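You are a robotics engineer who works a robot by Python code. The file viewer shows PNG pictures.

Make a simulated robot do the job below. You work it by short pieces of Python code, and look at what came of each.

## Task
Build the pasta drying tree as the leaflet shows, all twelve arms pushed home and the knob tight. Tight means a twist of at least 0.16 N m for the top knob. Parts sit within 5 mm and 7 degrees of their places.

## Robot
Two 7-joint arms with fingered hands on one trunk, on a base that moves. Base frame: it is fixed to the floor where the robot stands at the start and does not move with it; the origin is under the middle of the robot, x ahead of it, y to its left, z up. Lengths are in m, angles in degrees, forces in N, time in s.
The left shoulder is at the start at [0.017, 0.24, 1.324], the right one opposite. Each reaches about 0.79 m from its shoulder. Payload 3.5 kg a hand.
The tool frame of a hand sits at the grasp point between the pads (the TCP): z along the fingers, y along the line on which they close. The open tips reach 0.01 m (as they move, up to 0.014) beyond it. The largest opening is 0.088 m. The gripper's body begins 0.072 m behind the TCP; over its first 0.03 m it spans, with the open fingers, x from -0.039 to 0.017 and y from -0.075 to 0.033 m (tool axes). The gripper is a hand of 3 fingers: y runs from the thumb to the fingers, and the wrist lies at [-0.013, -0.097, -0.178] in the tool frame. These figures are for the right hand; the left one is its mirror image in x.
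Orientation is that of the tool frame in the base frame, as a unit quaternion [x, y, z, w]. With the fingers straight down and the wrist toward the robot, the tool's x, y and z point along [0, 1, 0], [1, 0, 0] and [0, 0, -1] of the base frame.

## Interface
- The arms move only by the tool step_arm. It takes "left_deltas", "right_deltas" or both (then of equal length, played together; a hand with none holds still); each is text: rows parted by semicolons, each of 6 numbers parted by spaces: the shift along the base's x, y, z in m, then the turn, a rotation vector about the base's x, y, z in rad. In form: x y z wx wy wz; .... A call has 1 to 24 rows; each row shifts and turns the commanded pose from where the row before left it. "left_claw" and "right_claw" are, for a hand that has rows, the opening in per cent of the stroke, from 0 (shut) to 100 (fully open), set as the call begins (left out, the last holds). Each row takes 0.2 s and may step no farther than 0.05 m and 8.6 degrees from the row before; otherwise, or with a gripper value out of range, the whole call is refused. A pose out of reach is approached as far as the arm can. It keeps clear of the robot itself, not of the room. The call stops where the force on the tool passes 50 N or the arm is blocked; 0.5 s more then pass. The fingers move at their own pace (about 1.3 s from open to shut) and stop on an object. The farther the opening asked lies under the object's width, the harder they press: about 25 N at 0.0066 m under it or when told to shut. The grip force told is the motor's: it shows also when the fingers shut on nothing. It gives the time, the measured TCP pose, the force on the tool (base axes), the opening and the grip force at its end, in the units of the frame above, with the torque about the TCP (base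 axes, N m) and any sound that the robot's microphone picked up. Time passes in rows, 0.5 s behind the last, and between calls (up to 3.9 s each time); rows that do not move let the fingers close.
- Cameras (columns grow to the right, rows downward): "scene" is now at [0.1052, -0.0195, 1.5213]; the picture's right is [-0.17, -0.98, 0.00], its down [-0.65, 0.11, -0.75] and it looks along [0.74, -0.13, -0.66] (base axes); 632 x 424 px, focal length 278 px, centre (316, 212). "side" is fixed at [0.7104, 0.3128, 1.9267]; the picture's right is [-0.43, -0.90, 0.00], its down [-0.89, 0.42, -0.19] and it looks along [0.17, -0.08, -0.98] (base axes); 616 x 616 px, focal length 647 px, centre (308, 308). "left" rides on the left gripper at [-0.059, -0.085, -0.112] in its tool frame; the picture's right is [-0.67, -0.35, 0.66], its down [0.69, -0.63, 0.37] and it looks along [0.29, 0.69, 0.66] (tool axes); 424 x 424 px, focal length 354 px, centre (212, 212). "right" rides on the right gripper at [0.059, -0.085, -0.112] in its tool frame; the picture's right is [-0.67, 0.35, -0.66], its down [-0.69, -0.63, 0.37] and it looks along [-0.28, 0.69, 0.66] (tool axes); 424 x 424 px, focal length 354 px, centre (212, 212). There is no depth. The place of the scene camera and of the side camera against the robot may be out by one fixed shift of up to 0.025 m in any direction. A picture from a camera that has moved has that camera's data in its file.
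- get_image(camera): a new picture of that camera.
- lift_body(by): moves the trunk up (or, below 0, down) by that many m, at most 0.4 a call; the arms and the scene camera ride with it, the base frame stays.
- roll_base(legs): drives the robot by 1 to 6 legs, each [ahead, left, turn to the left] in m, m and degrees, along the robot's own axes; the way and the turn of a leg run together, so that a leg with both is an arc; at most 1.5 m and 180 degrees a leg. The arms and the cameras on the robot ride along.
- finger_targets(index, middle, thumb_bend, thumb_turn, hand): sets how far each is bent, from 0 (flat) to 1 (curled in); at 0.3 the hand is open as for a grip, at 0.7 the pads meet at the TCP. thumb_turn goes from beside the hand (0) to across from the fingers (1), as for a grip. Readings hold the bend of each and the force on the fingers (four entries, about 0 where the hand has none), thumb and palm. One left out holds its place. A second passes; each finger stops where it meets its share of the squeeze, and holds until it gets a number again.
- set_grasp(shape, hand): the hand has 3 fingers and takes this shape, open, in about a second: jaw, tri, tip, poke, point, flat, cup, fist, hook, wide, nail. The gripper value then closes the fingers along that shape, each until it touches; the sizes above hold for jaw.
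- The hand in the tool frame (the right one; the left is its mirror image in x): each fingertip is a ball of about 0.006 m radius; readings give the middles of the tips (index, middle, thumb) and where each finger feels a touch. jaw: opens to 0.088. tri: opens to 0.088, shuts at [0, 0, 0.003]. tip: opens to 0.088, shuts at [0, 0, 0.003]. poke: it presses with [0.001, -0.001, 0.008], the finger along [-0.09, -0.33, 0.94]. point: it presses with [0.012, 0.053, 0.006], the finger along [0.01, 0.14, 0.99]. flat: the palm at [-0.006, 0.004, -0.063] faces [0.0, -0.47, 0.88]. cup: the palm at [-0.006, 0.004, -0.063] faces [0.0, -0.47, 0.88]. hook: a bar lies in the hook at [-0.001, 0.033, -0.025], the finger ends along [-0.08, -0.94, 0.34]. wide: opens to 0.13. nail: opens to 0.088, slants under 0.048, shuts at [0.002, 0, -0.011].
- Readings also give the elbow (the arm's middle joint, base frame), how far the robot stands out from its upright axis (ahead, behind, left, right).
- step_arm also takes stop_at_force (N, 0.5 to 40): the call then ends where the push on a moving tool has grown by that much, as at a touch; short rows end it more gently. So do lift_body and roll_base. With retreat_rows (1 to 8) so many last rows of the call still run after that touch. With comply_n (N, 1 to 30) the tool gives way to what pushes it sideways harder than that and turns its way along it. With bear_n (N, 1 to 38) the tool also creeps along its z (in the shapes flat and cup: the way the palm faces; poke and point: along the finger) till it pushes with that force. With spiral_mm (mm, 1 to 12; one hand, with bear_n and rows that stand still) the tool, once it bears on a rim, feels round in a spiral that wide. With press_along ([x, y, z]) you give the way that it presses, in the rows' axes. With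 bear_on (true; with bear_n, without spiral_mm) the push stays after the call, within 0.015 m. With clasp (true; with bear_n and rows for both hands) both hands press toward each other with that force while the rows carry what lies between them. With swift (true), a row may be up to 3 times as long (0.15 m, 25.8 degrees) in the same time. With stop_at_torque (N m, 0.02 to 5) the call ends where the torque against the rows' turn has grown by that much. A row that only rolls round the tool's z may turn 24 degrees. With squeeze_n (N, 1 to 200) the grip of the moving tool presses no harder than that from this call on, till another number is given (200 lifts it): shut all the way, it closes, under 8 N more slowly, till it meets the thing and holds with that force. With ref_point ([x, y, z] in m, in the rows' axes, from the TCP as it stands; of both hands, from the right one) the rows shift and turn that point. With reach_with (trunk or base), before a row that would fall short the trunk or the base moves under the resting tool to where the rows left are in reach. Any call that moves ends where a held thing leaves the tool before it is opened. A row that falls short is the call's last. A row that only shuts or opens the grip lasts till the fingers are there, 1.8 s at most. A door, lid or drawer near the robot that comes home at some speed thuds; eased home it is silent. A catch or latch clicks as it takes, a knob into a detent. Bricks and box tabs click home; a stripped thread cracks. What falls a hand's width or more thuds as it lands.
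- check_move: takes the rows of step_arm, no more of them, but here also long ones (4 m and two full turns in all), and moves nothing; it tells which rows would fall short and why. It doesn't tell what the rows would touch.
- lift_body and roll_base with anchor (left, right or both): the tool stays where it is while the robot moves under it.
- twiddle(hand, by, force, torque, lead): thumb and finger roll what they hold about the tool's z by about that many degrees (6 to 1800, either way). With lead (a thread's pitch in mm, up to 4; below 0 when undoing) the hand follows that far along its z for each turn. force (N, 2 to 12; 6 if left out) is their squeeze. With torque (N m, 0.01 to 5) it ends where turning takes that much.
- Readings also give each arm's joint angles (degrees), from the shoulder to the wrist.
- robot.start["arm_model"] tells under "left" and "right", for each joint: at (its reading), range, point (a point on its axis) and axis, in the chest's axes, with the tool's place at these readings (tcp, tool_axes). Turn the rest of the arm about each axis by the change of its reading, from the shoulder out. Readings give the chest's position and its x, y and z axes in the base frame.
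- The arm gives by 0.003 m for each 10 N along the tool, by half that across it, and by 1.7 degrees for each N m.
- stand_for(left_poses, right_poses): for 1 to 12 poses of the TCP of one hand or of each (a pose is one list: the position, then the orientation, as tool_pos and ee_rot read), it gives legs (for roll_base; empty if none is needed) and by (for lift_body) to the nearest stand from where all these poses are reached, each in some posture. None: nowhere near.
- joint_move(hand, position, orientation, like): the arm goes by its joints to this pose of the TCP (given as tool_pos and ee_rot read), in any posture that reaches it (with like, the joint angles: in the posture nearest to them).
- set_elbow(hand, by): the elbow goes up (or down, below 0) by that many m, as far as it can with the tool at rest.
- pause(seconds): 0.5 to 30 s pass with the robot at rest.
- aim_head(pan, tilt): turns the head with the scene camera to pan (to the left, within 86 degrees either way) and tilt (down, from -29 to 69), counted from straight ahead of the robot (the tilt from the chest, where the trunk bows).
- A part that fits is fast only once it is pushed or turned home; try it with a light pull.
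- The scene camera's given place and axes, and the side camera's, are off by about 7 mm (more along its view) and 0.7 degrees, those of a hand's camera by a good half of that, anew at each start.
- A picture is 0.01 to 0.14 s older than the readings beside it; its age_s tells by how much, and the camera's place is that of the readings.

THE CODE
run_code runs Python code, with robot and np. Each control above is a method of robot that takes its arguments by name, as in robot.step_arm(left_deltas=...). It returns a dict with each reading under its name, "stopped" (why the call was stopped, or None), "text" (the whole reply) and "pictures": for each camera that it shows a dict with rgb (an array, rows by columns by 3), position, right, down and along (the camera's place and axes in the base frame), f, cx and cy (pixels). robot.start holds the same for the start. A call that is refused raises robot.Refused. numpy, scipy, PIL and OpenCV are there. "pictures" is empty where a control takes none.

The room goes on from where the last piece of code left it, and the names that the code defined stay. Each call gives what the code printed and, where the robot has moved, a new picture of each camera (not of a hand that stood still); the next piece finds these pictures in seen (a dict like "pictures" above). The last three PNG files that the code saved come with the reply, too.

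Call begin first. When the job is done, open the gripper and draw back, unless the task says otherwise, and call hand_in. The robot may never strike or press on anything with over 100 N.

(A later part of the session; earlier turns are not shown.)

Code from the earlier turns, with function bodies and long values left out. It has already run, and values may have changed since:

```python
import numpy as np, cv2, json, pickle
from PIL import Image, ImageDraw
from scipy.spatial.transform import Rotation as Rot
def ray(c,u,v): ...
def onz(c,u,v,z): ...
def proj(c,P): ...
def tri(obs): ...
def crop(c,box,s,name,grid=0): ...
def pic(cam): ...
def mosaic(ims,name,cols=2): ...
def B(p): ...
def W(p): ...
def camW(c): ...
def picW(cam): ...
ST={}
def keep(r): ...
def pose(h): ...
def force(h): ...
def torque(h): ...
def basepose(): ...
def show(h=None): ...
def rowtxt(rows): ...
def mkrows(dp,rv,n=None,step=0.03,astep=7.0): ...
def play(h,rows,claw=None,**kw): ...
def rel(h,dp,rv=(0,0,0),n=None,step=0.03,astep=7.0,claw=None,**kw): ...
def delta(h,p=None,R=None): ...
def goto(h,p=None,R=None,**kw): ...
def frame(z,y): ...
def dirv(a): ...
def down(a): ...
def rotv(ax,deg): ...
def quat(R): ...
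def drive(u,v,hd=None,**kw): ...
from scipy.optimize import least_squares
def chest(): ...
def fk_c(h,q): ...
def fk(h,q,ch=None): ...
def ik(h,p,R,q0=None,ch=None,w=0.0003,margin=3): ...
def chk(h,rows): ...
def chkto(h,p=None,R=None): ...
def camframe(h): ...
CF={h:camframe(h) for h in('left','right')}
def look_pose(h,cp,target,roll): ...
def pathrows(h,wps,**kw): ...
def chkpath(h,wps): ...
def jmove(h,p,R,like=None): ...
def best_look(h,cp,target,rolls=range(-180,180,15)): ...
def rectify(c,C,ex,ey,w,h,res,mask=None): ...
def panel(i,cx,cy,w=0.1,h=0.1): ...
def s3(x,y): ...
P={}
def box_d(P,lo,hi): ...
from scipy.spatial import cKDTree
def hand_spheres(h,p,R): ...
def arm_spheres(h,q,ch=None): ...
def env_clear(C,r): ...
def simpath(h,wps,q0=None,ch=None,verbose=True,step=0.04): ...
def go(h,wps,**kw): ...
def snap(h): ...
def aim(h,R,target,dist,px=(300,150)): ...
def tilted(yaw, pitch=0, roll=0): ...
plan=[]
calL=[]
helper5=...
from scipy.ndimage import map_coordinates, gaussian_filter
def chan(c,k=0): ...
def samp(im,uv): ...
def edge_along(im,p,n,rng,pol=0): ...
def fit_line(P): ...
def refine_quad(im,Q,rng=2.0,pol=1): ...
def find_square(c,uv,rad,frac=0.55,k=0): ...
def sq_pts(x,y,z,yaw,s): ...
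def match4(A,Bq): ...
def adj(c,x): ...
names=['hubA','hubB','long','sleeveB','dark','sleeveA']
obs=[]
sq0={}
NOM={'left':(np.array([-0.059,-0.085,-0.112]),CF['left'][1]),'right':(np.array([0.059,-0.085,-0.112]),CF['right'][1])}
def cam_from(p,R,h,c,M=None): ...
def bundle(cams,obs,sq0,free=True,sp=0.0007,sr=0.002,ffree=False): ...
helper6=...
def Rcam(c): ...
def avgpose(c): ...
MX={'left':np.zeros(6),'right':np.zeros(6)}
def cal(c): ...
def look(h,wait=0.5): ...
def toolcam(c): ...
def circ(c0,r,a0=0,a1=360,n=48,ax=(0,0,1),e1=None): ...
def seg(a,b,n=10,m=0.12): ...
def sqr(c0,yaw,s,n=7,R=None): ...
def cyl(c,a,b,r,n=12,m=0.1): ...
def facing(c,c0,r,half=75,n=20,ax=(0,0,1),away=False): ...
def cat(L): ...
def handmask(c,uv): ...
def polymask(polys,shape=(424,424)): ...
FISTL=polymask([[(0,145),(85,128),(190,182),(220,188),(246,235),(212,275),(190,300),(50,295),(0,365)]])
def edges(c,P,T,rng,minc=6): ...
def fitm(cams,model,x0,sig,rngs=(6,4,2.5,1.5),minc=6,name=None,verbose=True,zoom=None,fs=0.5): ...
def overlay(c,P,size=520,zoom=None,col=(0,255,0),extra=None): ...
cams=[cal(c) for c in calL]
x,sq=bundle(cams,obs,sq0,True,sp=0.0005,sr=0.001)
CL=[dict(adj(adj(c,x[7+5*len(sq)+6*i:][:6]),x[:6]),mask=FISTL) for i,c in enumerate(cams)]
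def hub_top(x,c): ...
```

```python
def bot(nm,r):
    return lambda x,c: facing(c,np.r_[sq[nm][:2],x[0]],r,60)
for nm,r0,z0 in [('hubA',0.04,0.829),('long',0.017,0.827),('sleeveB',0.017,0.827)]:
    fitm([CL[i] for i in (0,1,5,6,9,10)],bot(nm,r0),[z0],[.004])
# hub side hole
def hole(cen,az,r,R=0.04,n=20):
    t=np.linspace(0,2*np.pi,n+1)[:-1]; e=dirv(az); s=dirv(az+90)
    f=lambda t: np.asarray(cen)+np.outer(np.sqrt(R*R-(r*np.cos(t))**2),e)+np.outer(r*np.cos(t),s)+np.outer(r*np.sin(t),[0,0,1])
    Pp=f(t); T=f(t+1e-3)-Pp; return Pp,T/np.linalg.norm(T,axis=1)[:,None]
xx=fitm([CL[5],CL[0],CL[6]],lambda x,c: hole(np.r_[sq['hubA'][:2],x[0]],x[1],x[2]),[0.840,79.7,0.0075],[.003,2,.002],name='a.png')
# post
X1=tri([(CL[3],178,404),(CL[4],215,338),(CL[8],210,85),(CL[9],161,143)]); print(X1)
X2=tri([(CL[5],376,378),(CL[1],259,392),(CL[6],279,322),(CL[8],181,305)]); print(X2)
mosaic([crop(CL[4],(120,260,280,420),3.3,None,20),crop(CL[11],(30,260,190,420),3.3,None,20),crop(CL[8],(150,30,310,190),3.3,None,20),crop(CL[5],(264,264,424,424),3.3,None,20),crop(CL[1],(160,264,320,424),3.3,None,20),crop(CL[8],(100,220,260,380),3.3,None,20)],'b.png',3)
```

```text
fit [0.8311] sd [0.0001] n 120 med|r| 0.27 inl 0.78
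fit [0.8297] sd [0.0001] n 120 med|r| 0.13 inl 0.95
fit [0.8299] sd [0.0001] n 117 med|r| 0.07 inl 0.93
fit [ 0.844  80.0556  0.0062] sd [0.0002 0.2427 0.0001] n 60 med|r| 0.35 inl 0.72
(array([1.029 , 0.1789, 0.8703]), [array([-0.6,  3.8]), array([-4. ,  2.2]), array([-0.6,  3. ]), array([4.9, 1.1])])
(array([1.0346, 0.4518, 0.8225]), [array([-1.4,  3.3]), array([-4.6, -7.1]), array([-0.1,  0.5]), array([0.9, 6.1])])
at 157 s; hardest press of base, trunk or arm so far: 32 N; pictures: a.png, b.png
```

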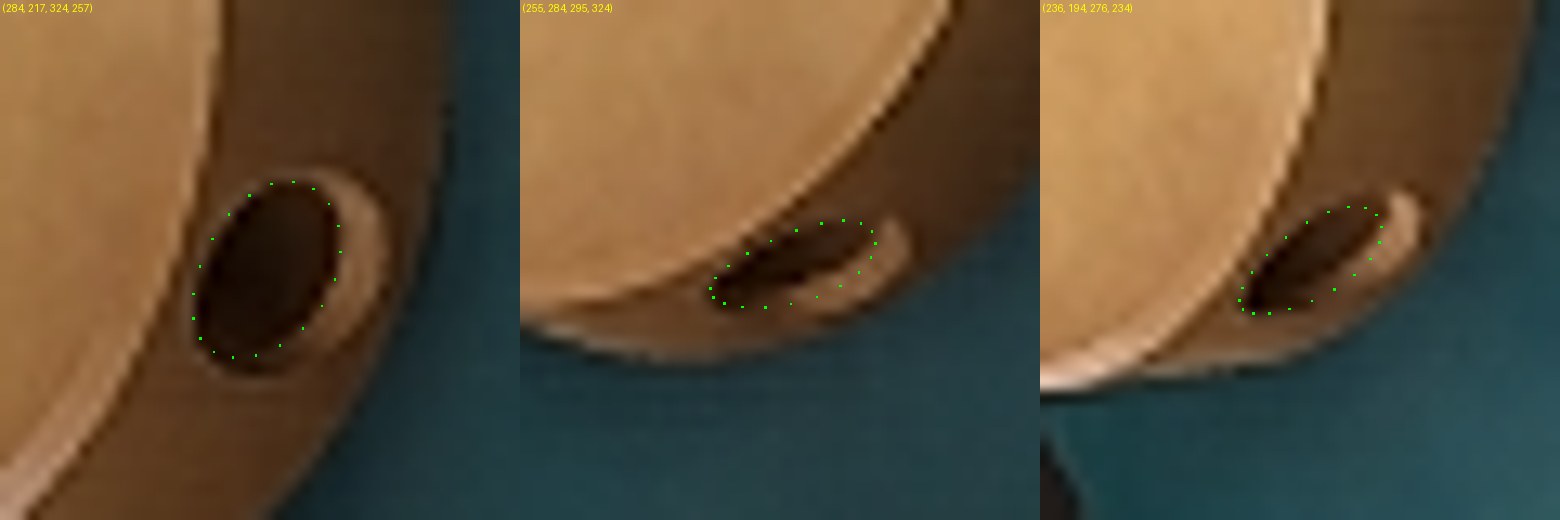

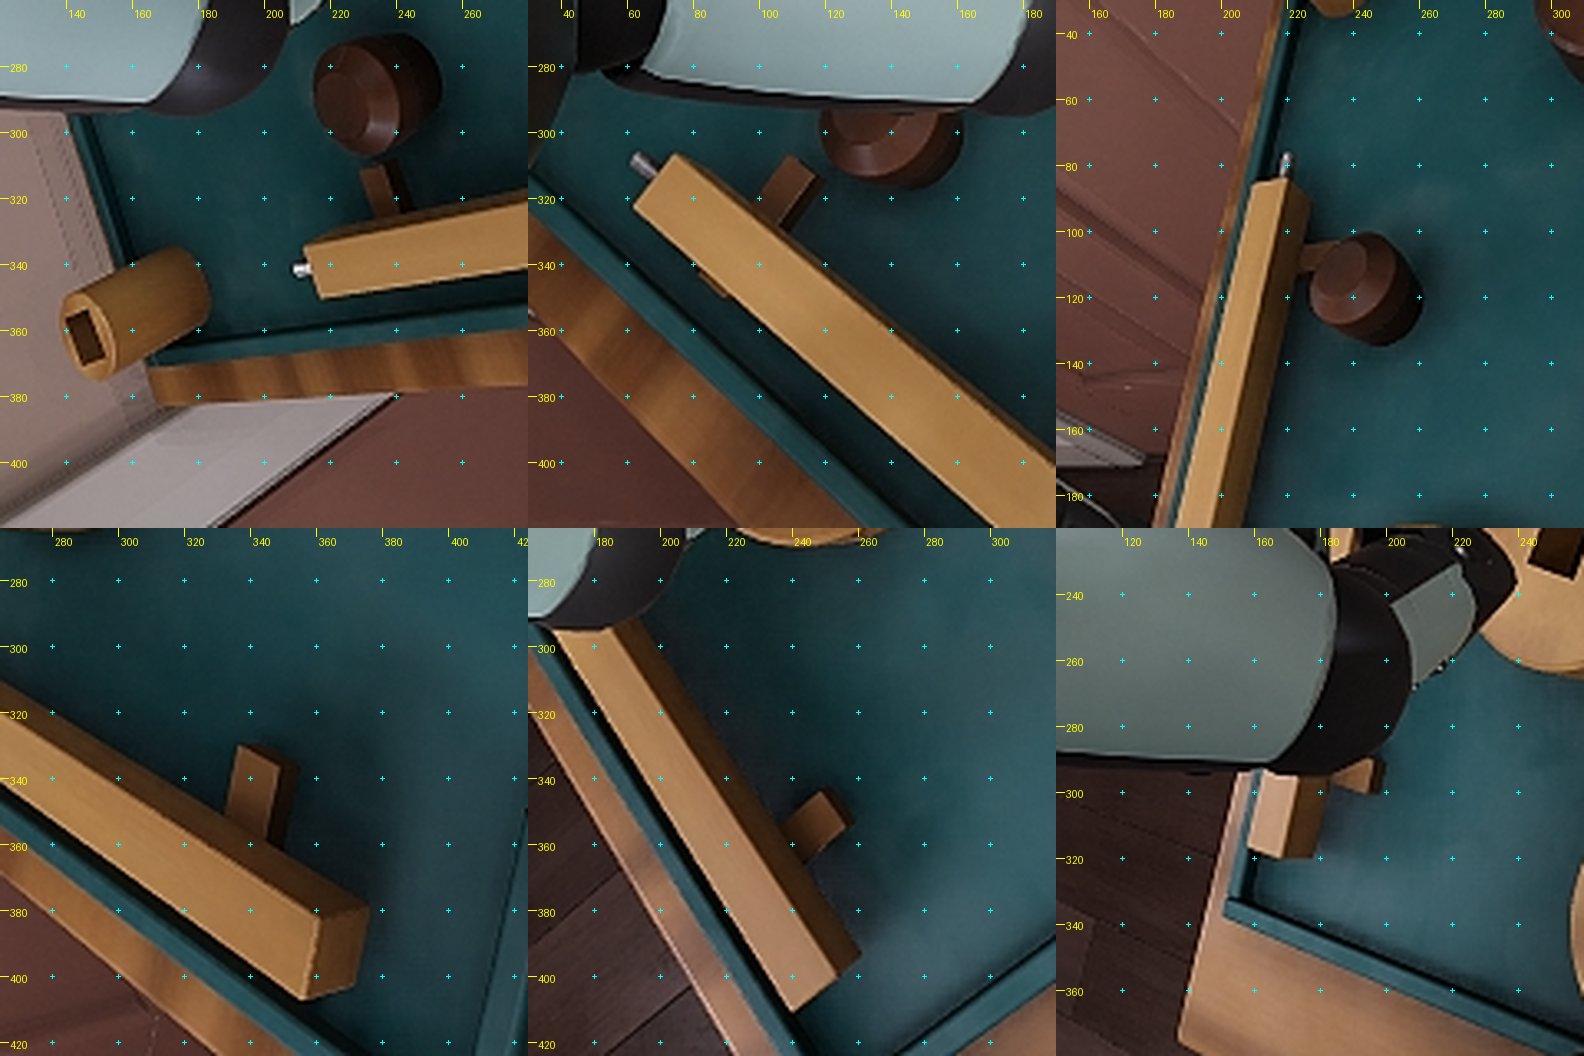

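```python
print(tri([(CL[4],212,334.3),(CL[11],74,306.5),(CL[8],220.5,84)]))
print(tri([(CL[4],216.5,350.3),(CL[11],61.7,322),(CL[8],209.5,85.8)]))
print(tri([(CL[5],360.5,382.5),(CL[1],253.7,400),(CL[8],169,320)]))
print(tri([(CL[5],355.8,407),(CL[1],240,410.7),(CL[8],157.5,316.5)]))
print(tri([(CL[5],376,379),(CL[1],260.8,394),(CL[8],177.5,319.7)]))
print('stud',tri([(CL[4],209.8,341.7),(CL[11],62.3,308),(CL[8],220,77.3)]))
print('knob',tri([(CL[4],223.3,290.5),(CL[8],236,112.5)]))
def post_flat(x,c):
    u0,v0,u1,v1,z,w=x; a=np.array([u0,v0,z]); b=np.array([u1,v1,z]); e=np.array([w/2,0,0])
    return cat([seg(a+e,b+e,24,0.02),seg(a-e,b-e,24,0.02),seg(a-e,a+e,5,0.2),seg(b-e,b+e,5,0.2),seg(a-e-[0,0,w],b-e-[0,0,w],24,0.02)])
POST=fitm([CL[i] for i in (4,8,5,1,11,9,0,2,3,6)],post_flat,[1.032,0.169,1.032,0.456,0.856,0.0165],[.003]*5+[.001],name='a.png')
ARM=[]
def arm_m(x,c):
    return cyl(c,[x[0],x[1],x[4]],[x[2],x[3],x[4]],x[5],20,0.04)
for k in range(12):
    v=0.448-k*(0.448-0.060)/11
    ARM.append(fitm(CL,arm_m,[0.667,v,0.817,v,0.846,0.006],[1e-6,.004,1e-6,.004,.004,.001],rngs=(7,4,2.5,1.5),name='b.png' if k==5 else None))
```

```text
(array([1.0277, 0.1639, 0.8536]), [array([-0. ,  0.4]), array([ 0.6, -0.1]), array([ 0. , -0.2])])
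(array([1.0444, 0.1648, 0.8553]), [array([ 0.1, -0.1]), array([0.1, 0. ]), array([-0.1, -0.2])])
(array([1.0255, 0.4606, 0.8533]), [array([ 0.6, -0. ]), array([ 0.1, -0.7]), array([-0.6, -0. ])])
(array([1.0423, 0.4611, 0.8543]), [array([-0.3,  0.1]), array([-0. ,  0.1]), array([0.2, 0.1])])
(array([1.0258, 0.4606, 0.8372]), [array([-0.2,  0.5]), array([-0. , -0.5]), array([0.1, 0.3])])
stud (array([1.0364, 0.1497, 0.8479]), [array([-0.1,  0.1]), array([0.4, 0.1]), array([-0. , -0.2])])
knob (array([0.9849, 0.2132, 0.8637]), [array([-0.3,  0.2]), array([0.2, 0.3])])
fit [1.0363 0.1644 1.0338 0.4612 0.8544 0.0175] sd [0.0001 0.0002 0.0001 0.0001 0.0001 0.0001] n 432 med|r| 0.12 inl 0.99
fit [0.667  0.4512 0.817  0.4528 0.8442 0.0059] sd [0.     0.0002 0.     0.0001 0.0003 0.0001] n 35 med|r| 0.07 inl 0.97
fit [0.667  0.4157 0.817  0.4171 0.8444 0.0058] sd [0.     0.0002 0.     0.0001 0.0002 0.0001] n 90 med|r| 0.16 inl 0.84
fit [0.667  0.3798 0.817  0.3813 0.8447 0.0058] sd [0.     0.0001 0.     0.0001 0.0002 0.    ] n 153 med|r| 0.16 inl 0.88
fit [0.667  0.3443 0.817  0.3456 0.8448 0.0057] sd [0.     0.0001 0.     0.0001 0.0002 0.    ] n 219 med|r| 0.18 inl 0.86
fit [0.667  0.3088 0.817  0.3102 0.8454 0.0055] sd [0.     0.0001 0.     0.0001 0.0002 0.    ] n 268 med|r| 0.18 inl 0.88
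fit [0.667  0.2729 0.817  0.2744 0.8456 0.0055] sd [0.     0.0002 0.     0.0002 0.0003 0.    ] n 297 med|r| 0.18 inl 0.87
fit [0.667  0.2373 0.817  0.2389 0.846  0.0054] sd [0.     0.0002 0.     0.0002 0.0003 0.    ] n 317 med|r| 0.17 inl 0.89
fit [0.667  0.2019 0.817  0.2033 0.8461 0.0054] sd [0.     0.0002 0.     0.0002 0.0003 0.    ] n 306 med|r| 0.15 inl 0.95
fit [0.667  0.1666 0.817  0.1679 0.8468 0.0052] sd [0.     0.0004 0.     0.0003 0.0003 0.    ] n 282 med|r| 0.16 inl 0.96
fit [0.667  0.1315 0.817  0.1328 0.8473 0.0051] sd [0.     0.0004 0.     0.0004 0.0003 0.    ] n 268 med|r| 0.19 inl 0.99
fit [0.667  0.0957 0.817  0.0978 0.8478 0.0048] sd [0.     0.0005 0.     0.0006 0.0004 0.0001] n 244 med|r| 0.25 inl 0.92
fit [0.667  0.0587 0.817  0.0603 0.8461 0.0053] sd [0.     0.0006 0.     0.0005 0.0004 0.0001] n 227 med|r| 0.21 inl 0.85
at 157 s; hardest press of base, trunk or arm so far: 32 N; pictures: a.png, b.png
```

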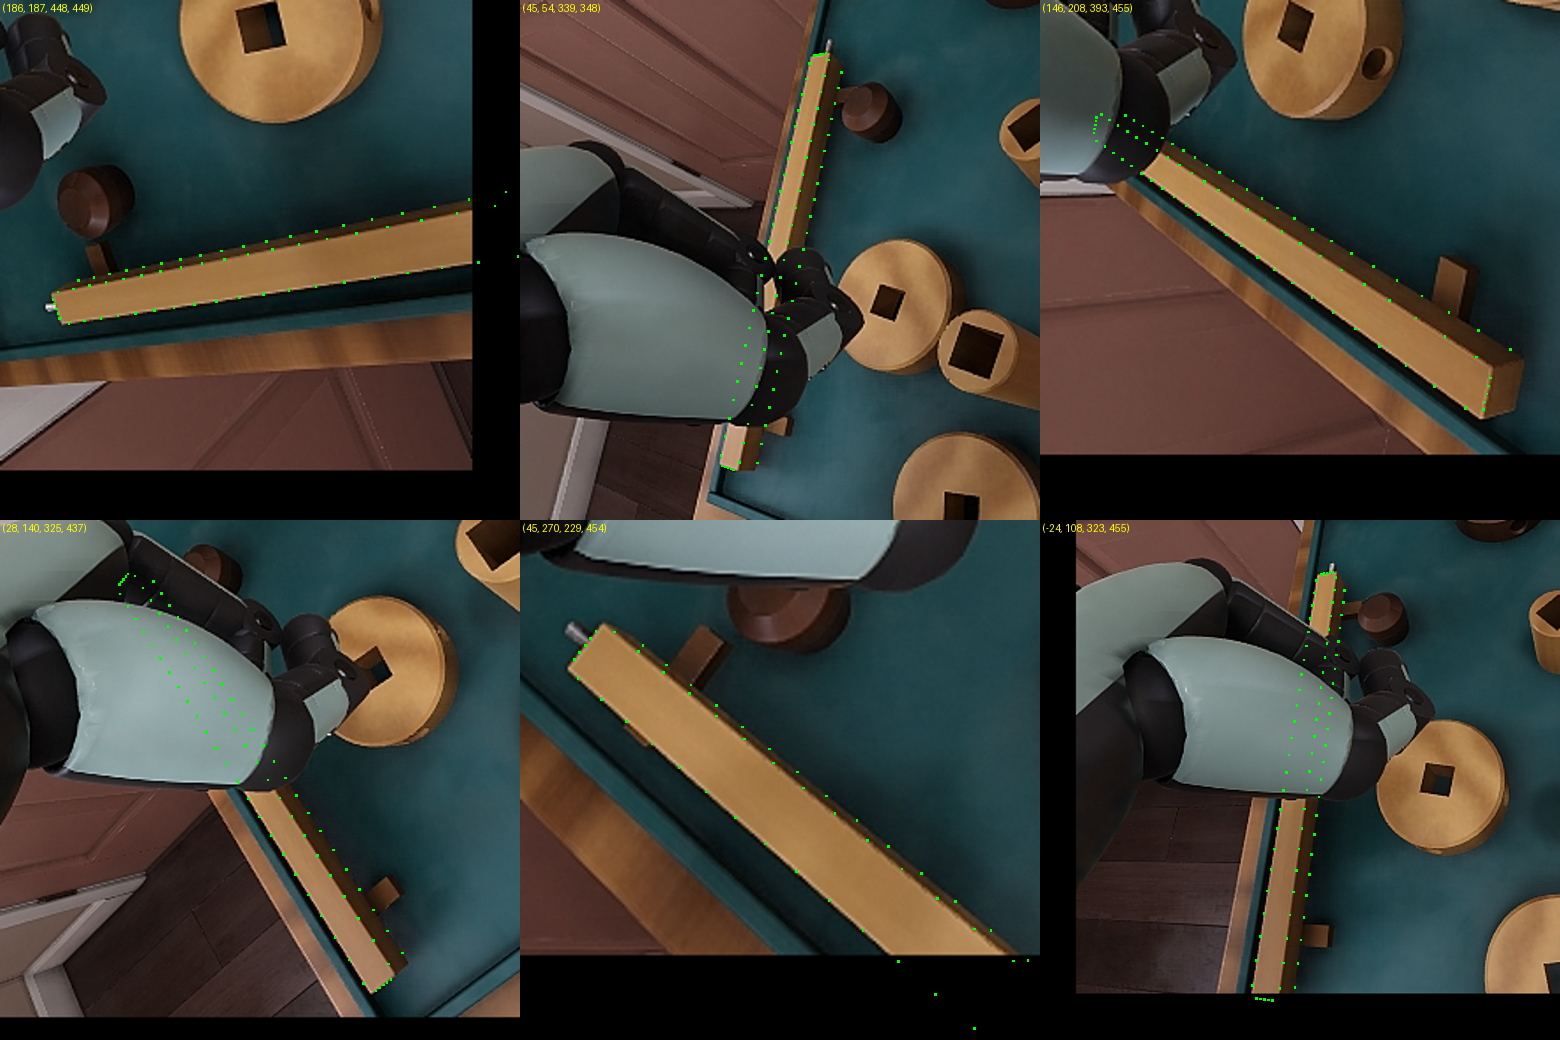

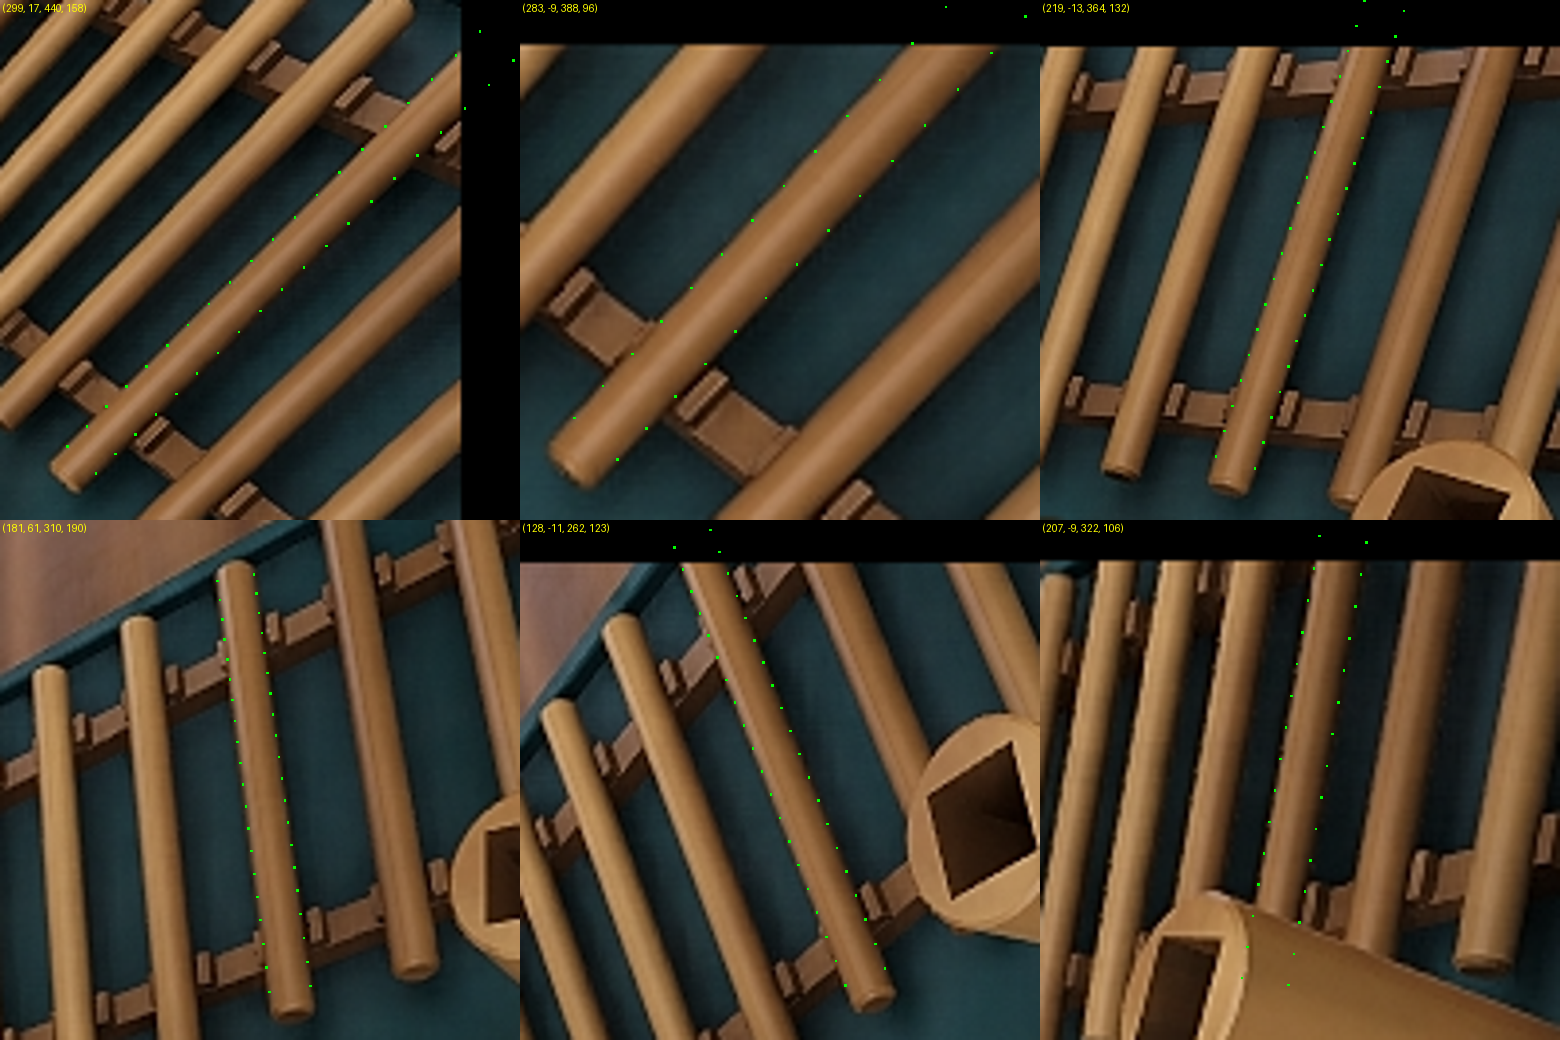

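```python
ZT=0.826; ZF=0.829
_l=[]
for uu in np.linspace(0.09,0.525,30):
    for s_ in np.linspace(0,1,20): _l.append([uu,0.372+0.155*s_,1.085-0.26*s_])
for uu in (0.16,0.46):
    for s_ in np.linspace(0,1,20): _l.append([uu,0.372-0.045*s_,1.085-0.26*s_])
LEAFT=cKDTree(np.array(_l))
def chest_at(u,v,hd,lift):
    # lift relative to the chest height 1.304
    fw=np.interp(-lift,[-0.08,0,0.12,0.24],[-0.025,-0.024,0.002,0.048]); z=np.interp(-lift,[-0.08,0,0.12,0.24],[1.384,1.304,1.183,1.054]); pit=np.interp(-lift,[-0.08,0,0.12,0.24],[0.6,0.8,6,15.2])
    return np.r_[np.array([u,v])+fw*dirv(hd)[:2],z], rotv([0,0,1],hd)@rotv([0,1,0],pit)
def ik_family(h,p,R,ch,seeds=None):
    out=[]
    for s_ in seeds or ([30,0,0,90,40,-120,40],[30,40,-20,80,70,-110,40],[20,80,-50,70,90,-100,40],[0,60,20,60,60,-100,0]):
        q,e,ea=ik(h,p,R,s_,ch); out.append((q.round(0),round(e,3),round(ea,1),env_clear(*arm_spheres(h,q,ch))))
    return out
print(onz(camW(seen['side']),488,358,0.851)-onz(camW(seen['side']),*s3(370,537),0.8544)+sq['hubA'][:3])
for st in [(0.72,0.88,-150,-0.12),(0.68,0.88,-160,-0.12),(0.68,0.88,-140,-0.16),(0.66,0.88,-130,-0.2)]:
    ch=chest_at(*st); print(st)
    for yaw in (-150,-165):
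        for o in ik_family('left',np.array([0.362,0.112,0.855]),tilted(yaw,22),ch): print('  ',yaw,o)
```

```text
[0.356  0.1113 0.851 ]
(0.72, 0.88, -150, -0.12)
   -150 (array([ 52.,  33.,  22.,  29.,  61., -41., -38.]), np.float64(0.0), np.float64(0.1), {'counter': -0.012, 'wall': 0.112, 'shelf': 0.358, 'leaf': 0.054})
   -150 (array([ 51.,  39.,  -2.,  29.,  78., -34., -34.]), np.float64(0.0), np.float64(0.1), {'counter': -0.012, 'wall': 0.112, 'shelf': 0.353, 'leaf': 0.064})
   -150 (array([ 52.,  44., -24.,  29.,  96., -27., -33.]), np.float64(0.0), np.float64(0.1), {'counter': -0.012, 'wall': 0.112, 'shelf': 0.344, 'leaf': 0.07})
   -150 (array([ 52.,  34.,  19.,  29.,  63., -40., -38.]), np.float64(0.0), np.float64(0.1), {'counter': -0.012, 'wall': 0.112, 'shelf': 0.357, 'leaf': 0.055})
   -165 (array([ 60.,  36.,  39.,  12.,  65., -47., -68.]), np.float64(0.006), np.float64(4.9), {'counter': -0.012, 'wall': 0.125, 'shelf': 0.328, 'leaf': 0.051})
   -165 (array([ 59.,  39.,   5.,  12.,  97., -43., -67.]), np.float64(0.006), np.float64(4.9), {'counter': -0.012, 'wall': 0.125, 'shelf': 0.328, 'leaf': 0.051})
   -165 (array([ 59.,  42., -23.,  11., 124., -40., -69.]), np.float64(0.006), np.float64(4.9), {'counter': -0.012, 'wall': 0.125, 'shelf': 0.328, 'leaf': 0.051})
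   -165 (array([ 60.,  37.,  30.,  12.,  73., -46., -67.]), np.float64(0.006), np.float64(4.9), {'counter': -0.012, 'wall': 0.125, 'shelf': 0.328, 'leaf': 0.051})
(0.68, 0.88, -160, -0.12)
   -150 (array([ 29.,  35.,  37.,  58.,  61., -55., -25.]), np.float64(0.0), np.float64(0.1), {'counter': -0.012, 'wall': 0.112, 'shelf': 0.366, 'leaf': 0.057})
   -150 (array([ 23.,  48.,  13.,  57.,  73., -41., -17.]), np.float64(0.0), np.float64(0.1), {'counter': -0.012, 'wall': 0.112, 'shelf': 0.366, 'leaf': 0.087})
   -150 (array([ 23.,  63., -17.,  58.,  88., -23., -11.]), np.float64(0.0), np.float64(0.1), {'counter': -0.012, 'wall': 0.112, 'shelf': 0.335, 'leaf': 0.092})
   -150 (array([ 26.,  40.,  27.,  58.,  66., -50., -22.]), np.float64(0.0), np.float64(0.0), {'counter': -0.012, 'wall': 0.112, 'shelf': 0.366, 'leaf': 0.071})
   -165 (array([ 37.,  39.,  47.,  41.,  74., -69., -49.]), np.float64(0.0), np.float64(0.1), {'counter': -0.012, 'wall': 0.115, 'shelf': 0.365, 'leaf': 0.045})
   -165 (array([ 32.,  46.,  26.,  41.,  91., -60., -47.]), np.float64(0.0), np.float64(0.1), {'counter': -0.012, 'wall': 0.115, 'shelf': 0.361, 'leaf': 0.07})
   -165 (array([ 29.,  55.,   3.,  41., 111., -49., -50.]), np.float64(0.0), np.float64(0.1), {'counter': -0.012, 'wall': 0.115, 'shelf': 0.35, 'leaf': 0.086})
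   -165 (array([ 34.,  42.,  37.,  41.,  82., -65., -48.]), np.float64(0.0), np.float64(0.0), {'counter': -0.012, 'wall': 0.115, 'shelf': 0.364, 'leaf': 0.058})
(0.68, 0.88, -140, -0.16)
   -150 (array([ 56.,  27.,  18.,  43.,  56., -52., -25.]), np.float64(0.0), np.float64(0.1), {'counter': -0.012, 'wall': 0.112, 'shelf': 0.366, 'leaf': 0.064})
   -150 (array([ 55.,  37.,  -6.,  43.,  70., -43., -18.]), np.float64(0.0), np.float64(0.1), {'counter': -0.012, 'wall': 0.112, 'shelf': 0.366, 'leaf': 0.084})
   -150 (array([ 58.,  45., -31.,  43.,  85., -32., -14.]), np.float64(0.0), np.float64(0.1), {'counter': -0.012, 'wall': 0.112, 'shelf': 0.361, 'leaf': 0.091})
   -150 (array([ 55.,  29.,  13.,  43.,  59., -50., -23.]), np.float64(0.0), np.float64(0.0), {'counter': -0.012, 'wall': 0.112, 'shelf': 0.366, 'leaf': 0.069})
   -165 (array([ 69.,  32.,  30.,  14.,  68., -58., -59.]), np.float64(0.001), np.float64(0.9), {'counter': -0.012, 'wall': 0.117, 'shelf': 0.343, 'leaf': 0.055})
   -165 (array([ 68.,  35.,   6.,  14.,  90., -54., -58.]), np.float64(0.001), np.float64(0.9), {'counter': -0.012, 'wall': 0.117, 'shelf': 0.342, 'leaf': 0.057})
   -165 (array([ 69.,  38., -18.,  14., 113., -51., -59.]), np.float64(0.001), np.float64(0.9), {'counter': -0.012, 'wall': 0.117, 'shelf': 0.341, 'leaf': 0.059})
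   -165 (array([ 69.,  33.,  27.,  13.,  71., -57., -59.]), np.float64(0.001), np.float64(0.9), {'counter': -0.012, 'wall': 0.117, 'shelf': 0.342, 'leaf': 0.055})
(0.66, 0.88, -130, -0.2)
   -150 (array([ 66.,  22.,  14.,  44.,  54., -57., -20.]), np.float64(0.0), np.float64(0.1), {'counter': -0.012, 'wall': 0.112, 'shelf': 0.366, 'leaf': 0.069})
   -150 (array([ 66.,  31., -10.,  44.,  68., -49., -13.]), np.float64(0.0), np.float64(0.0), {'counter': -0.012, 'wall': 0.112, 'shelf': 0.366, 'leaf': 0.089})
   -150 (array([ 69.,  39., -34.,  44.,  83., -38.,  -9.]), np.float64(0.0), np.float64(0.1), {'counter': -0.012, 'wall': 0.112, 'shelf': 0.366, 'leaf': 0.091})
   -150 (array([ 66.,  24.,   9.,  44.,  57., -56., -19.]), np.float64(0.0), np.float64(0.0), {'counter': -0.012, 'wall': 0.112, 'shelf': 0.366, 'leaf': 0.074})
   -165 (array([ 80.,  26.,  26.,  15.,  66., -61., -53.]), np.float64(0.001), np.float64(0.8), {'counter': -0.012, 'wall': 0.117, 'shelf': 0.356, 'leaf': 0.06})
   -165 (array([ 79.,  29.,   2.,  15.,  87., -58., -52.]), np.float64(0.001), np.float64(0.8), {'counter': -0.012, 'wall': 0.117, 'shelf': 0.355, 'leaf': 0.063})
   -165 (array([ 80.,  32., -22.,  15., 110., -54., -53.]), np.float64(0.001), np.float64(0.8), {'counter': -0.012, 'wall': 0.117, 'shelf': 0.354, 'leaf': 0.065})
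   -165 (array([ 80.,  27.,  23.,  14.,  68., -60., -53.]), np.float64(0.001), np.float64(0.7), {'counter': -0.012, 'wall': 0.117, 'shelf': 0.355, 'leaf': 0.06})
at 157 s; hardest press of base, trunk or arm so far: 32 N; pictures: none, as the robot has not moved
```

```python
def env_clear(C,r):
    o={}
    o['counter']=(box_d(C,[0,0,0],[1.085,0.55,0.826])-r).min()
    o['wall']=(C[:,1]+0.03-r).min()
    o['shelf']=(box_d(C,[0.32,-0.1,1.395],[1.07,0.19,1.7])-r).min()
    o['leaf']=(LEAFT.query(C)[0]-r).min()
    return {k:round(float(v),3) for k,v in o.items()}
def clr(): 
    for h in('left','right'): print(h,env_clear(*arm_spheres(h,ST[h+'_joint angles'])),'elbow',W(ST[h+'_elbow']).round(2))
for hd in range(-90,-161,-10): print(hd,env_clear(*arm_spheres('right',ST['right_joint angles'],chest_at(0.72,0.91,hd,0))))
r=go('left',[([0.93,0.32,1.07],None),([0.78,0.28,1.08],tilted(-115,15))])
r=drive(0.72,0.91,anchor='left'); show()
r=drive(0.72,0.91,-150,anchor='left'); show(); clr()
```

```text
-90 {'counter': 0.249, 'wall': 0.388, 'shelf': 0.196, 'leaf': 0.117}
-100 {'counter': 0.29, 'wall': 0.43, 'shelf': 0.234, 'leaf': 0.136}
-110 {'counter': 0.33, 'wall': 0.488, 'shelf': 0.287, 'leaf': 0.173}
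-120 {'counter': 0.37, 'wall': 0.558, 'shelf': 0.356, 'leaf': 0.228}
-130 {'counter': 0.384, 'wall': 0.64, 'shelf': 0.443, 'leaf': 0.295}
-140 {'counter': 0.415, 'wall': 0.731, 'shelf': 0.539, 'leaf': 0.369}
-150 {'counter': 0.459, 'wall': 0.827, 'shelf': 0.637, 'leaf': 0.442}
-160 {'counter': 0.504, 'wall': 0.914, 'shelf': 0.716, 'leaf': 0.502}
left p [0.7817 0.2782 1.0766] y [-0.406 -0.875  0.264] z [-0.109 -0.24  -0.965] F [ 0.3  0.2 -0.4] T [-0.02  0.02  0.02] open 0.0 grip 0.1 q [50.9, 18.9, -26.9, 77.3, 48.5, -70.9, 33.6]
right p [0.5226 0.3808 1.2408] y [ 0.008 -0.436  0.9  ] z [-0.009 -0.9   -0.436] F [-0.1  0.1  0.6] T [ 0.01 -0.    0.01] open 0.0877 grip 0.1 q [18.2, 13.0, -7.9, 127.2, -3.4, -52.2, 39.0]
base [  0.7204   0.9109 -89.9   ] trunk [-0.379, 0.076] t 161.4
left p [0.7846 0.2803 1.0802] y [-0.402 -0.877  0.264] z [-0.104 -0.242 -0.965] F [-0.2 -1.1 -0.4] T [ 0.02 -0.02 -0.04] open 0.0 grip 0.0 q [-34.4, 43.7, 42.7, 128.1, 57.7, -76.3, 51.8]
right p [0.1656 0.8161 1.2409] y [-0.369 -0.225  0.902] z [-0.783 -0.447 -0.432] F [-0.5 -0.3  0.4] T [-0.06 -0.01  0.  ] open 0.0877 grip 0.0 q [18.3, 13.0, -7.9, 126.9, -3.4, -52.0, 39.0]
base [   0.7203    0.9117 -149.6   ] trunk [-0.379, 0.076] t 170.2
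left {'counter': 0.241, 'wall': 0.258, 'shelf': 0.217, 'leaf': 0.248} elbow [1.06 0.59 1.14]
right {'counter': 0.458, 'wall': 0.825, 'shelf': 0.635, 'leaf': 0.441} elbow [0.45 1.1  1.03]
at 170 s; hardest press of base, trunk or arm so far: 32 N; pictures: scene, right, left, side
```

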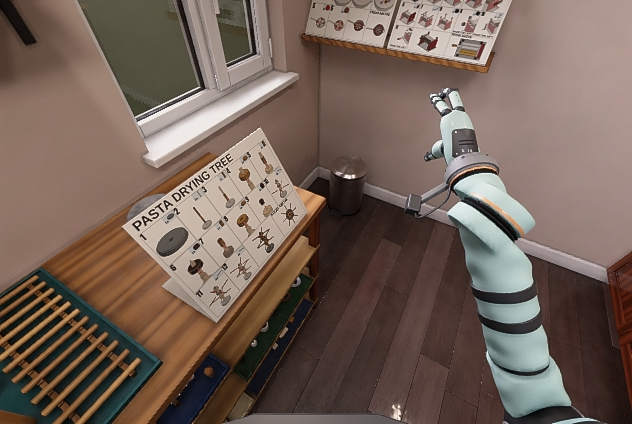

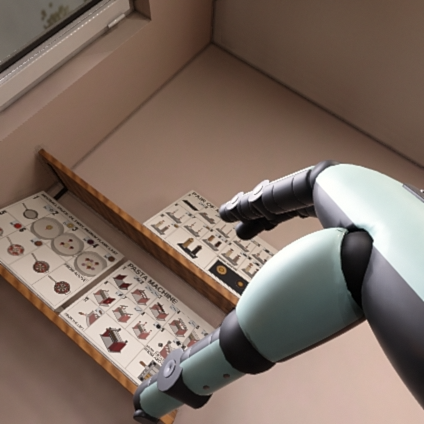

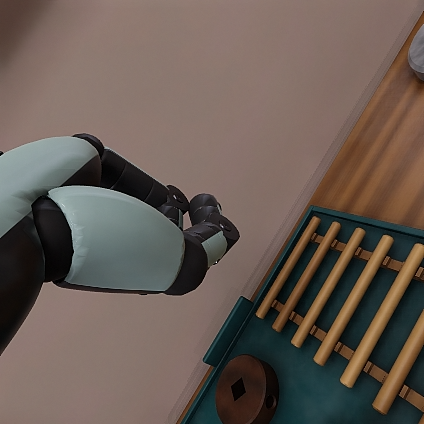

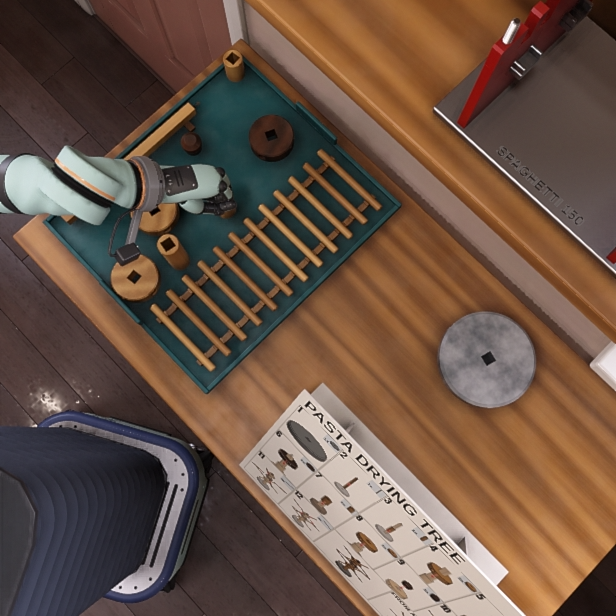

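```python
wps=[([0.66,0.18,1.03],tilted(-140,10))]
simpath('left',wps); r=go('left',wps)
r=drive(0.69,0.885,anchor='left')
r=keep(robot.lift_body(by=-0.15,anchor='left')); show(); clr()
keep(robot.aim_head(pan=40,tilt=35))
v1=look('left')
wps=[([0.56,0.14,0.98],tilted(-155,5)),([0.48,0.12,0.95],tilted(-150,5))]
simpath('left',wps)
```

```text
[0.66 0.18 1.03] [ -3.  56.  21.  88.  77. -65.  12.] err 0.000 0.0 {'counter': 0.194, 'wall': 0.167, 'shelf': 0.16, 'leaf': 0.175} elbow [0.95 0.47 1.14]
left p [0.6594 0.1793 1.0299] y [-0.75  -0.636  0.182] z [-0.14  -0.117 -0.983] F [ 0.5 -0.1 -0.4] T [ 0.04  0.01 -0.01] open 0.0 grip 0.0 q [-24.3, 71.8, 50.4, 105.1, 98.1, -75.3, 26.6]
right p [0.1335 0.7898 1.0917] y [-0.371 -0.228  0.9  ] z [-0.782 -0.445 -0.436] F [ 0.1 -0.1 -0.1] T [-0.02  0.01 -0.03] open 0.0877 grip 0.0 q [20.4, 1.5, -0.9, 135.4, 4.9, -54.2, 20.7]
base [   0.692     0.8869 -149.8   ] trunk [-0.229, 0.225] t 177.3
left {'counter': 0.196, 'wall': 0.167, 'shelf': 0.16, 'leaf': 0.176} elbow [0.97 0.43 1.09]
right {'counter': 0.33, 'wall': 0.799, 'shelf': 0.657, 'leaf': 0.343} elbow [0.44 1.02 0.86]
   [0.56 0.14 0.98] [ 12.  76.  14.  82. 104. -76.   7.] err 0.000 0.0 {'counter': 0.148, 'wall': 0.132, 'shelf': 0.167, 'leaf': 0.143} elbow [0.87 0.37 1.08]
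   [0.48 0.12 0.95] [ 33.  67.  -1.  71.  89. -74.  12.] err 0.000 0.0 {'counter': 0.118, 'wall': 0.11, 'shelf': 0.206, 'leaf': 0.126} elbow [0.79 0.36 1.06]
at 179 s; hardest press of base, trunk or arm so far: 32 N; pictures: scene, right, left, side
```

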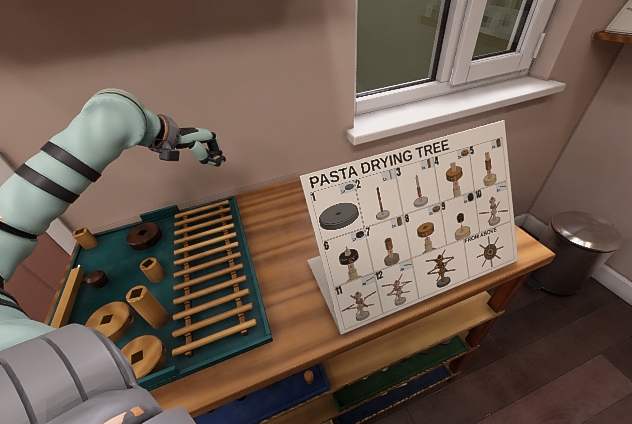

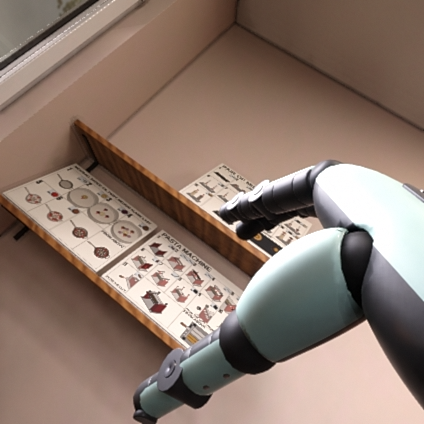

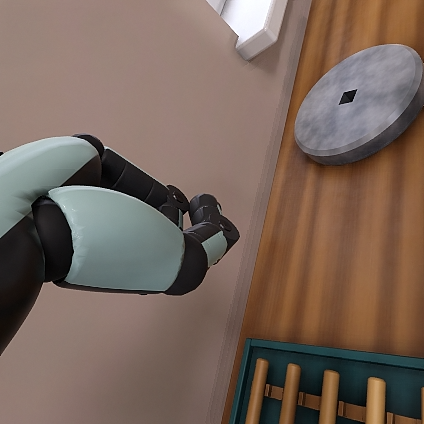

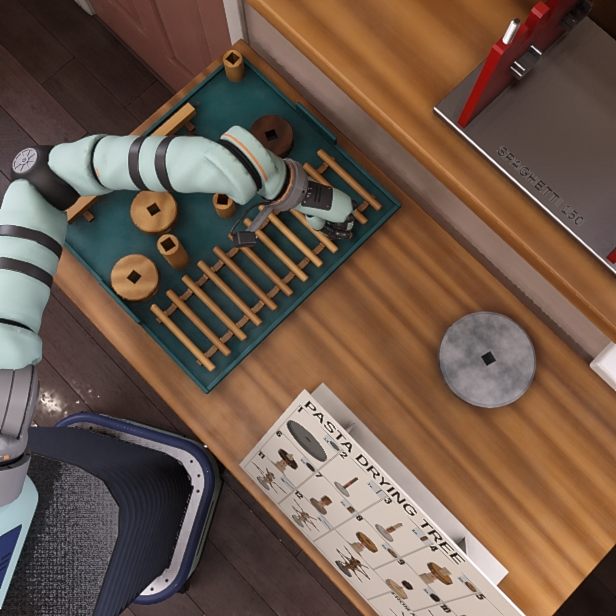

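```python
OBST={'long':([0.83,0.35,0.8],[0.866,0.384,0.93]),'tray':([0.64,0.02,0.8],[1.07,0.49,0.86])}
def env_clear(C,r):
    o={}
    o['counter']=(box_d(C,[0,0,0],[1.085,0.55,0.826])-r).min()
    o['wall']=(C[:,1]+0.03-r).min()
    o['shelf']=(box_d(C,[0.32,-0.1,1.395],[1.07,0.19,1.7])-r).min()
    o['leaf']=(LEAFT.query(C)[0]-r).min()
    for k,(lo,hi) in OBST.items(): o[k]=(box_d(C,lo,hi)-r).min()
    return {k:round(float(v),3) for k,v in o.items()}
V=[v1]
for p,R in [([0.56,0.14,0.98],tilted(-165,5)),([0.47,0.11,0.93],tilted(-150,0)),([0.43,0.09,0.92],tilted(-130,5))]:
    r=go('left',[(p,R)]); 
    if r is None or r['stopped']: break
    V.append(look('left')); clr()
for c in V: c['mask']=FISTL
mosaic(V,'a.png',2)
```

```text
left {'counter': 0.15, 'wall': 0.132, 'shelf': 0.188, 'leaf': 0.163, 'long': 0.114, 'tray': 0.121} elbow [0.86 0.37 1.1 ]
right {'counter': 0.329, 'wall': 0.798, 'shelf': 0.657, 'leaf': 0.342, 'long': 0.674, 'tray': 0.49} elbow [0.45 1.02 0.86]
left {'counter': 0.101, 'wall': 0.099, 'shelf': 0.23, 'leaf': 0.135, 'long': 0.107, 'tray': 0.141} elbow [0.77 0.35 1.07]
right {'counter': 0.329, 'wall': 0.798, 'shelf': 0.656, 'leaf': 0.342, 'long': 0.674, 'tray': 0.49} elbow [0.44 1.02 0.86]
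left {'counter': 0.091, 'wall': 0.069, 'shelf': 0.249, 'leaf': 0.101, 'long': 0.114, 'tray': 0.154} elbow [0.73 0.36 1.07]
right {'counter': 0.328, 'wall': 0.797, 'shelf': 0.656, 'leaf': 0.341, 'long': 0.673, 'tray': 0.489} elbow [0.44 1.02 0.86]
at 185 s; hardest press of base, trunk or arm so far: 32 N; pictures: scene, left, side, a.png
```

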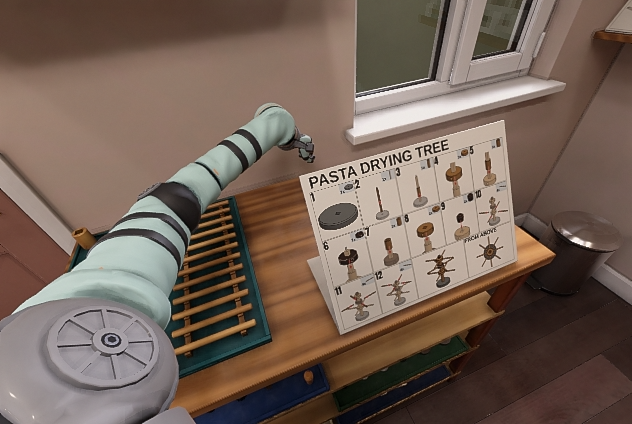

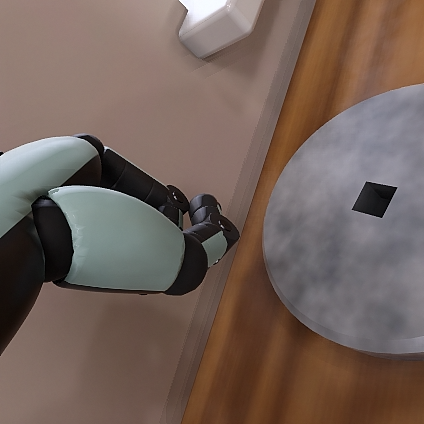

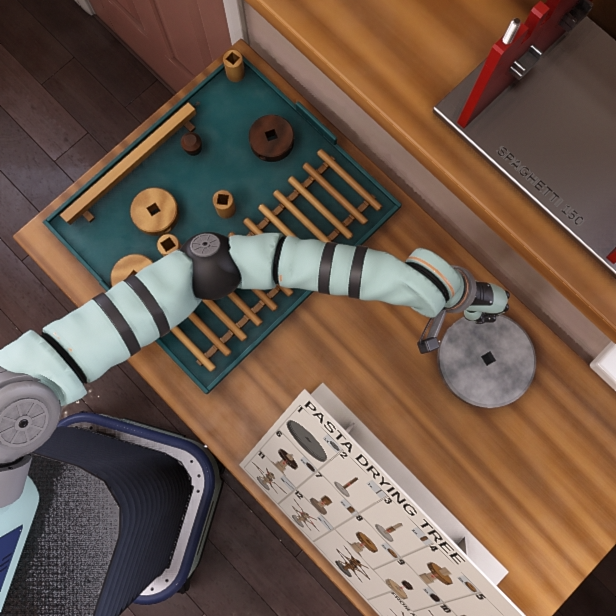

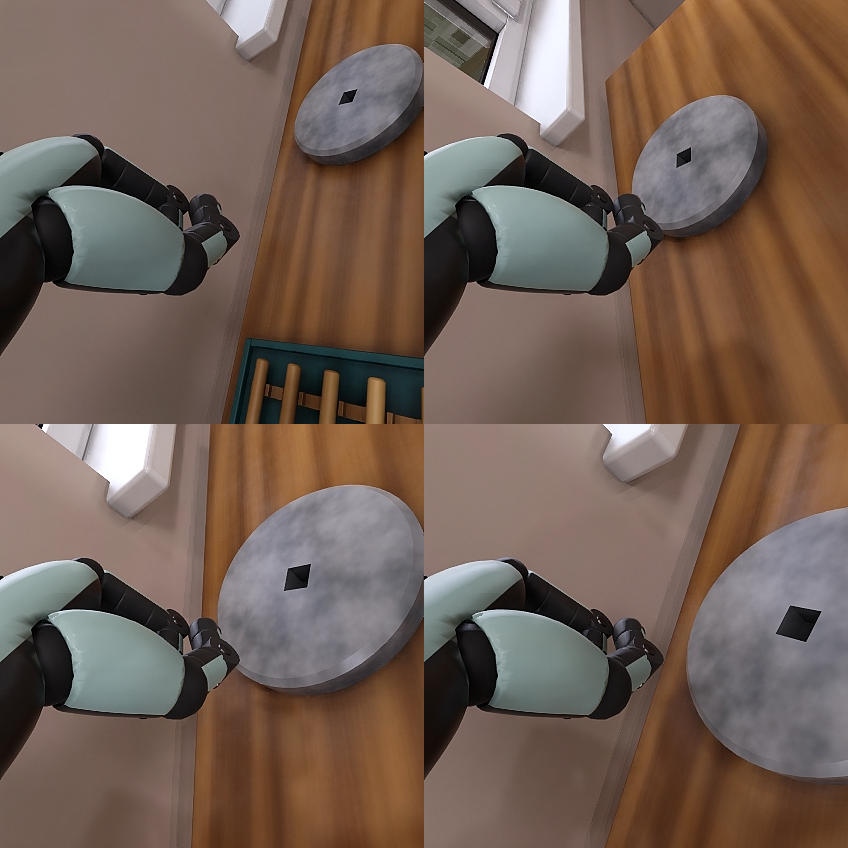

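```python
def sq_from(cams,guess,side=None,k=0,frac=0.55):
    Qs=[]
    for c in cams:
        uv=proj(c,guess); dep=(guess-c['position'])@c['along']
        f=find_square(c,uv,354*0.03/dep,frac=frac,k=k)
        if f is not None and f[1]<0.8: Qs.append((c,f[0]))
    c,Q=Qs[-1]; X=np.array([onz(c,*q,guess[2]) for q in Q]); d=X[1]-X[0]; x0=np.r_[X.mean(0),np.degrees(np.arctan2(d[1],d[0]))%90,side or 0.0185]
    Qs=[(c,match4(proj(c,sq_pts(*x0)),Q)) for c,Q in Qs]
    def f(x): return np.concatenate([(proj(c,sq_pts(*x))-Q).ravel() for c,Q in Qs]+([[(x[4]-side)*1e5]] if side else []))
    s=least_squares(f,x0,x_scale=[.001,.001,.001,1,.001]); print('square',s.x,'views',len(Qs),'rms %.2f'%np.sqrt(np.mean(s.fun**2))); return s.x
PL=sq_from(V,np.array([0.356,0.111,0.851]))
for c in V: sq_from([c],np.array([0.356,0.111,0.851]),PL[4])
def plate_m(x,c): return cat([facing(c,np.r_[PL[:2],x[0]],x[1],60,away=True),facing(c,np.r_[PL[:2],x[0]],x[1],50),facing(c,np.r_[PL[:2],x[2]],x[1],50)])
xx=fitm(V,plate_m,[PL[2]-0.004,0.08,0.826],[.003,.003,.003],name='a.png')
```

```text
square [ 0.3647  0.1145  0.8497 75.2938  0.0182] views 4 rms 0.64
square [ 0.3657  0.1139  0.851  75.2925  0.0182] views 1 rms 0.04
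square [ 0.3657  0.1153  0.8505 74.5544  0.0182] views 1 rms 0.08
square [ 0.3653  0.1154  0.8498 75.357   0.0182] views 1 rms 0.04
square [ 0.3644  0.1141  0.8495 75.3994  0.0182] views 1 rms 0.08
fit [0.8447 0.0788 0.8253] sd [0.0001 0.0001 0.0002] n 187 med|r| 0.37 inl 0.70
at 185 s; hardest press of base, trunk or arm so far: 32 N; pictures: a.png
```

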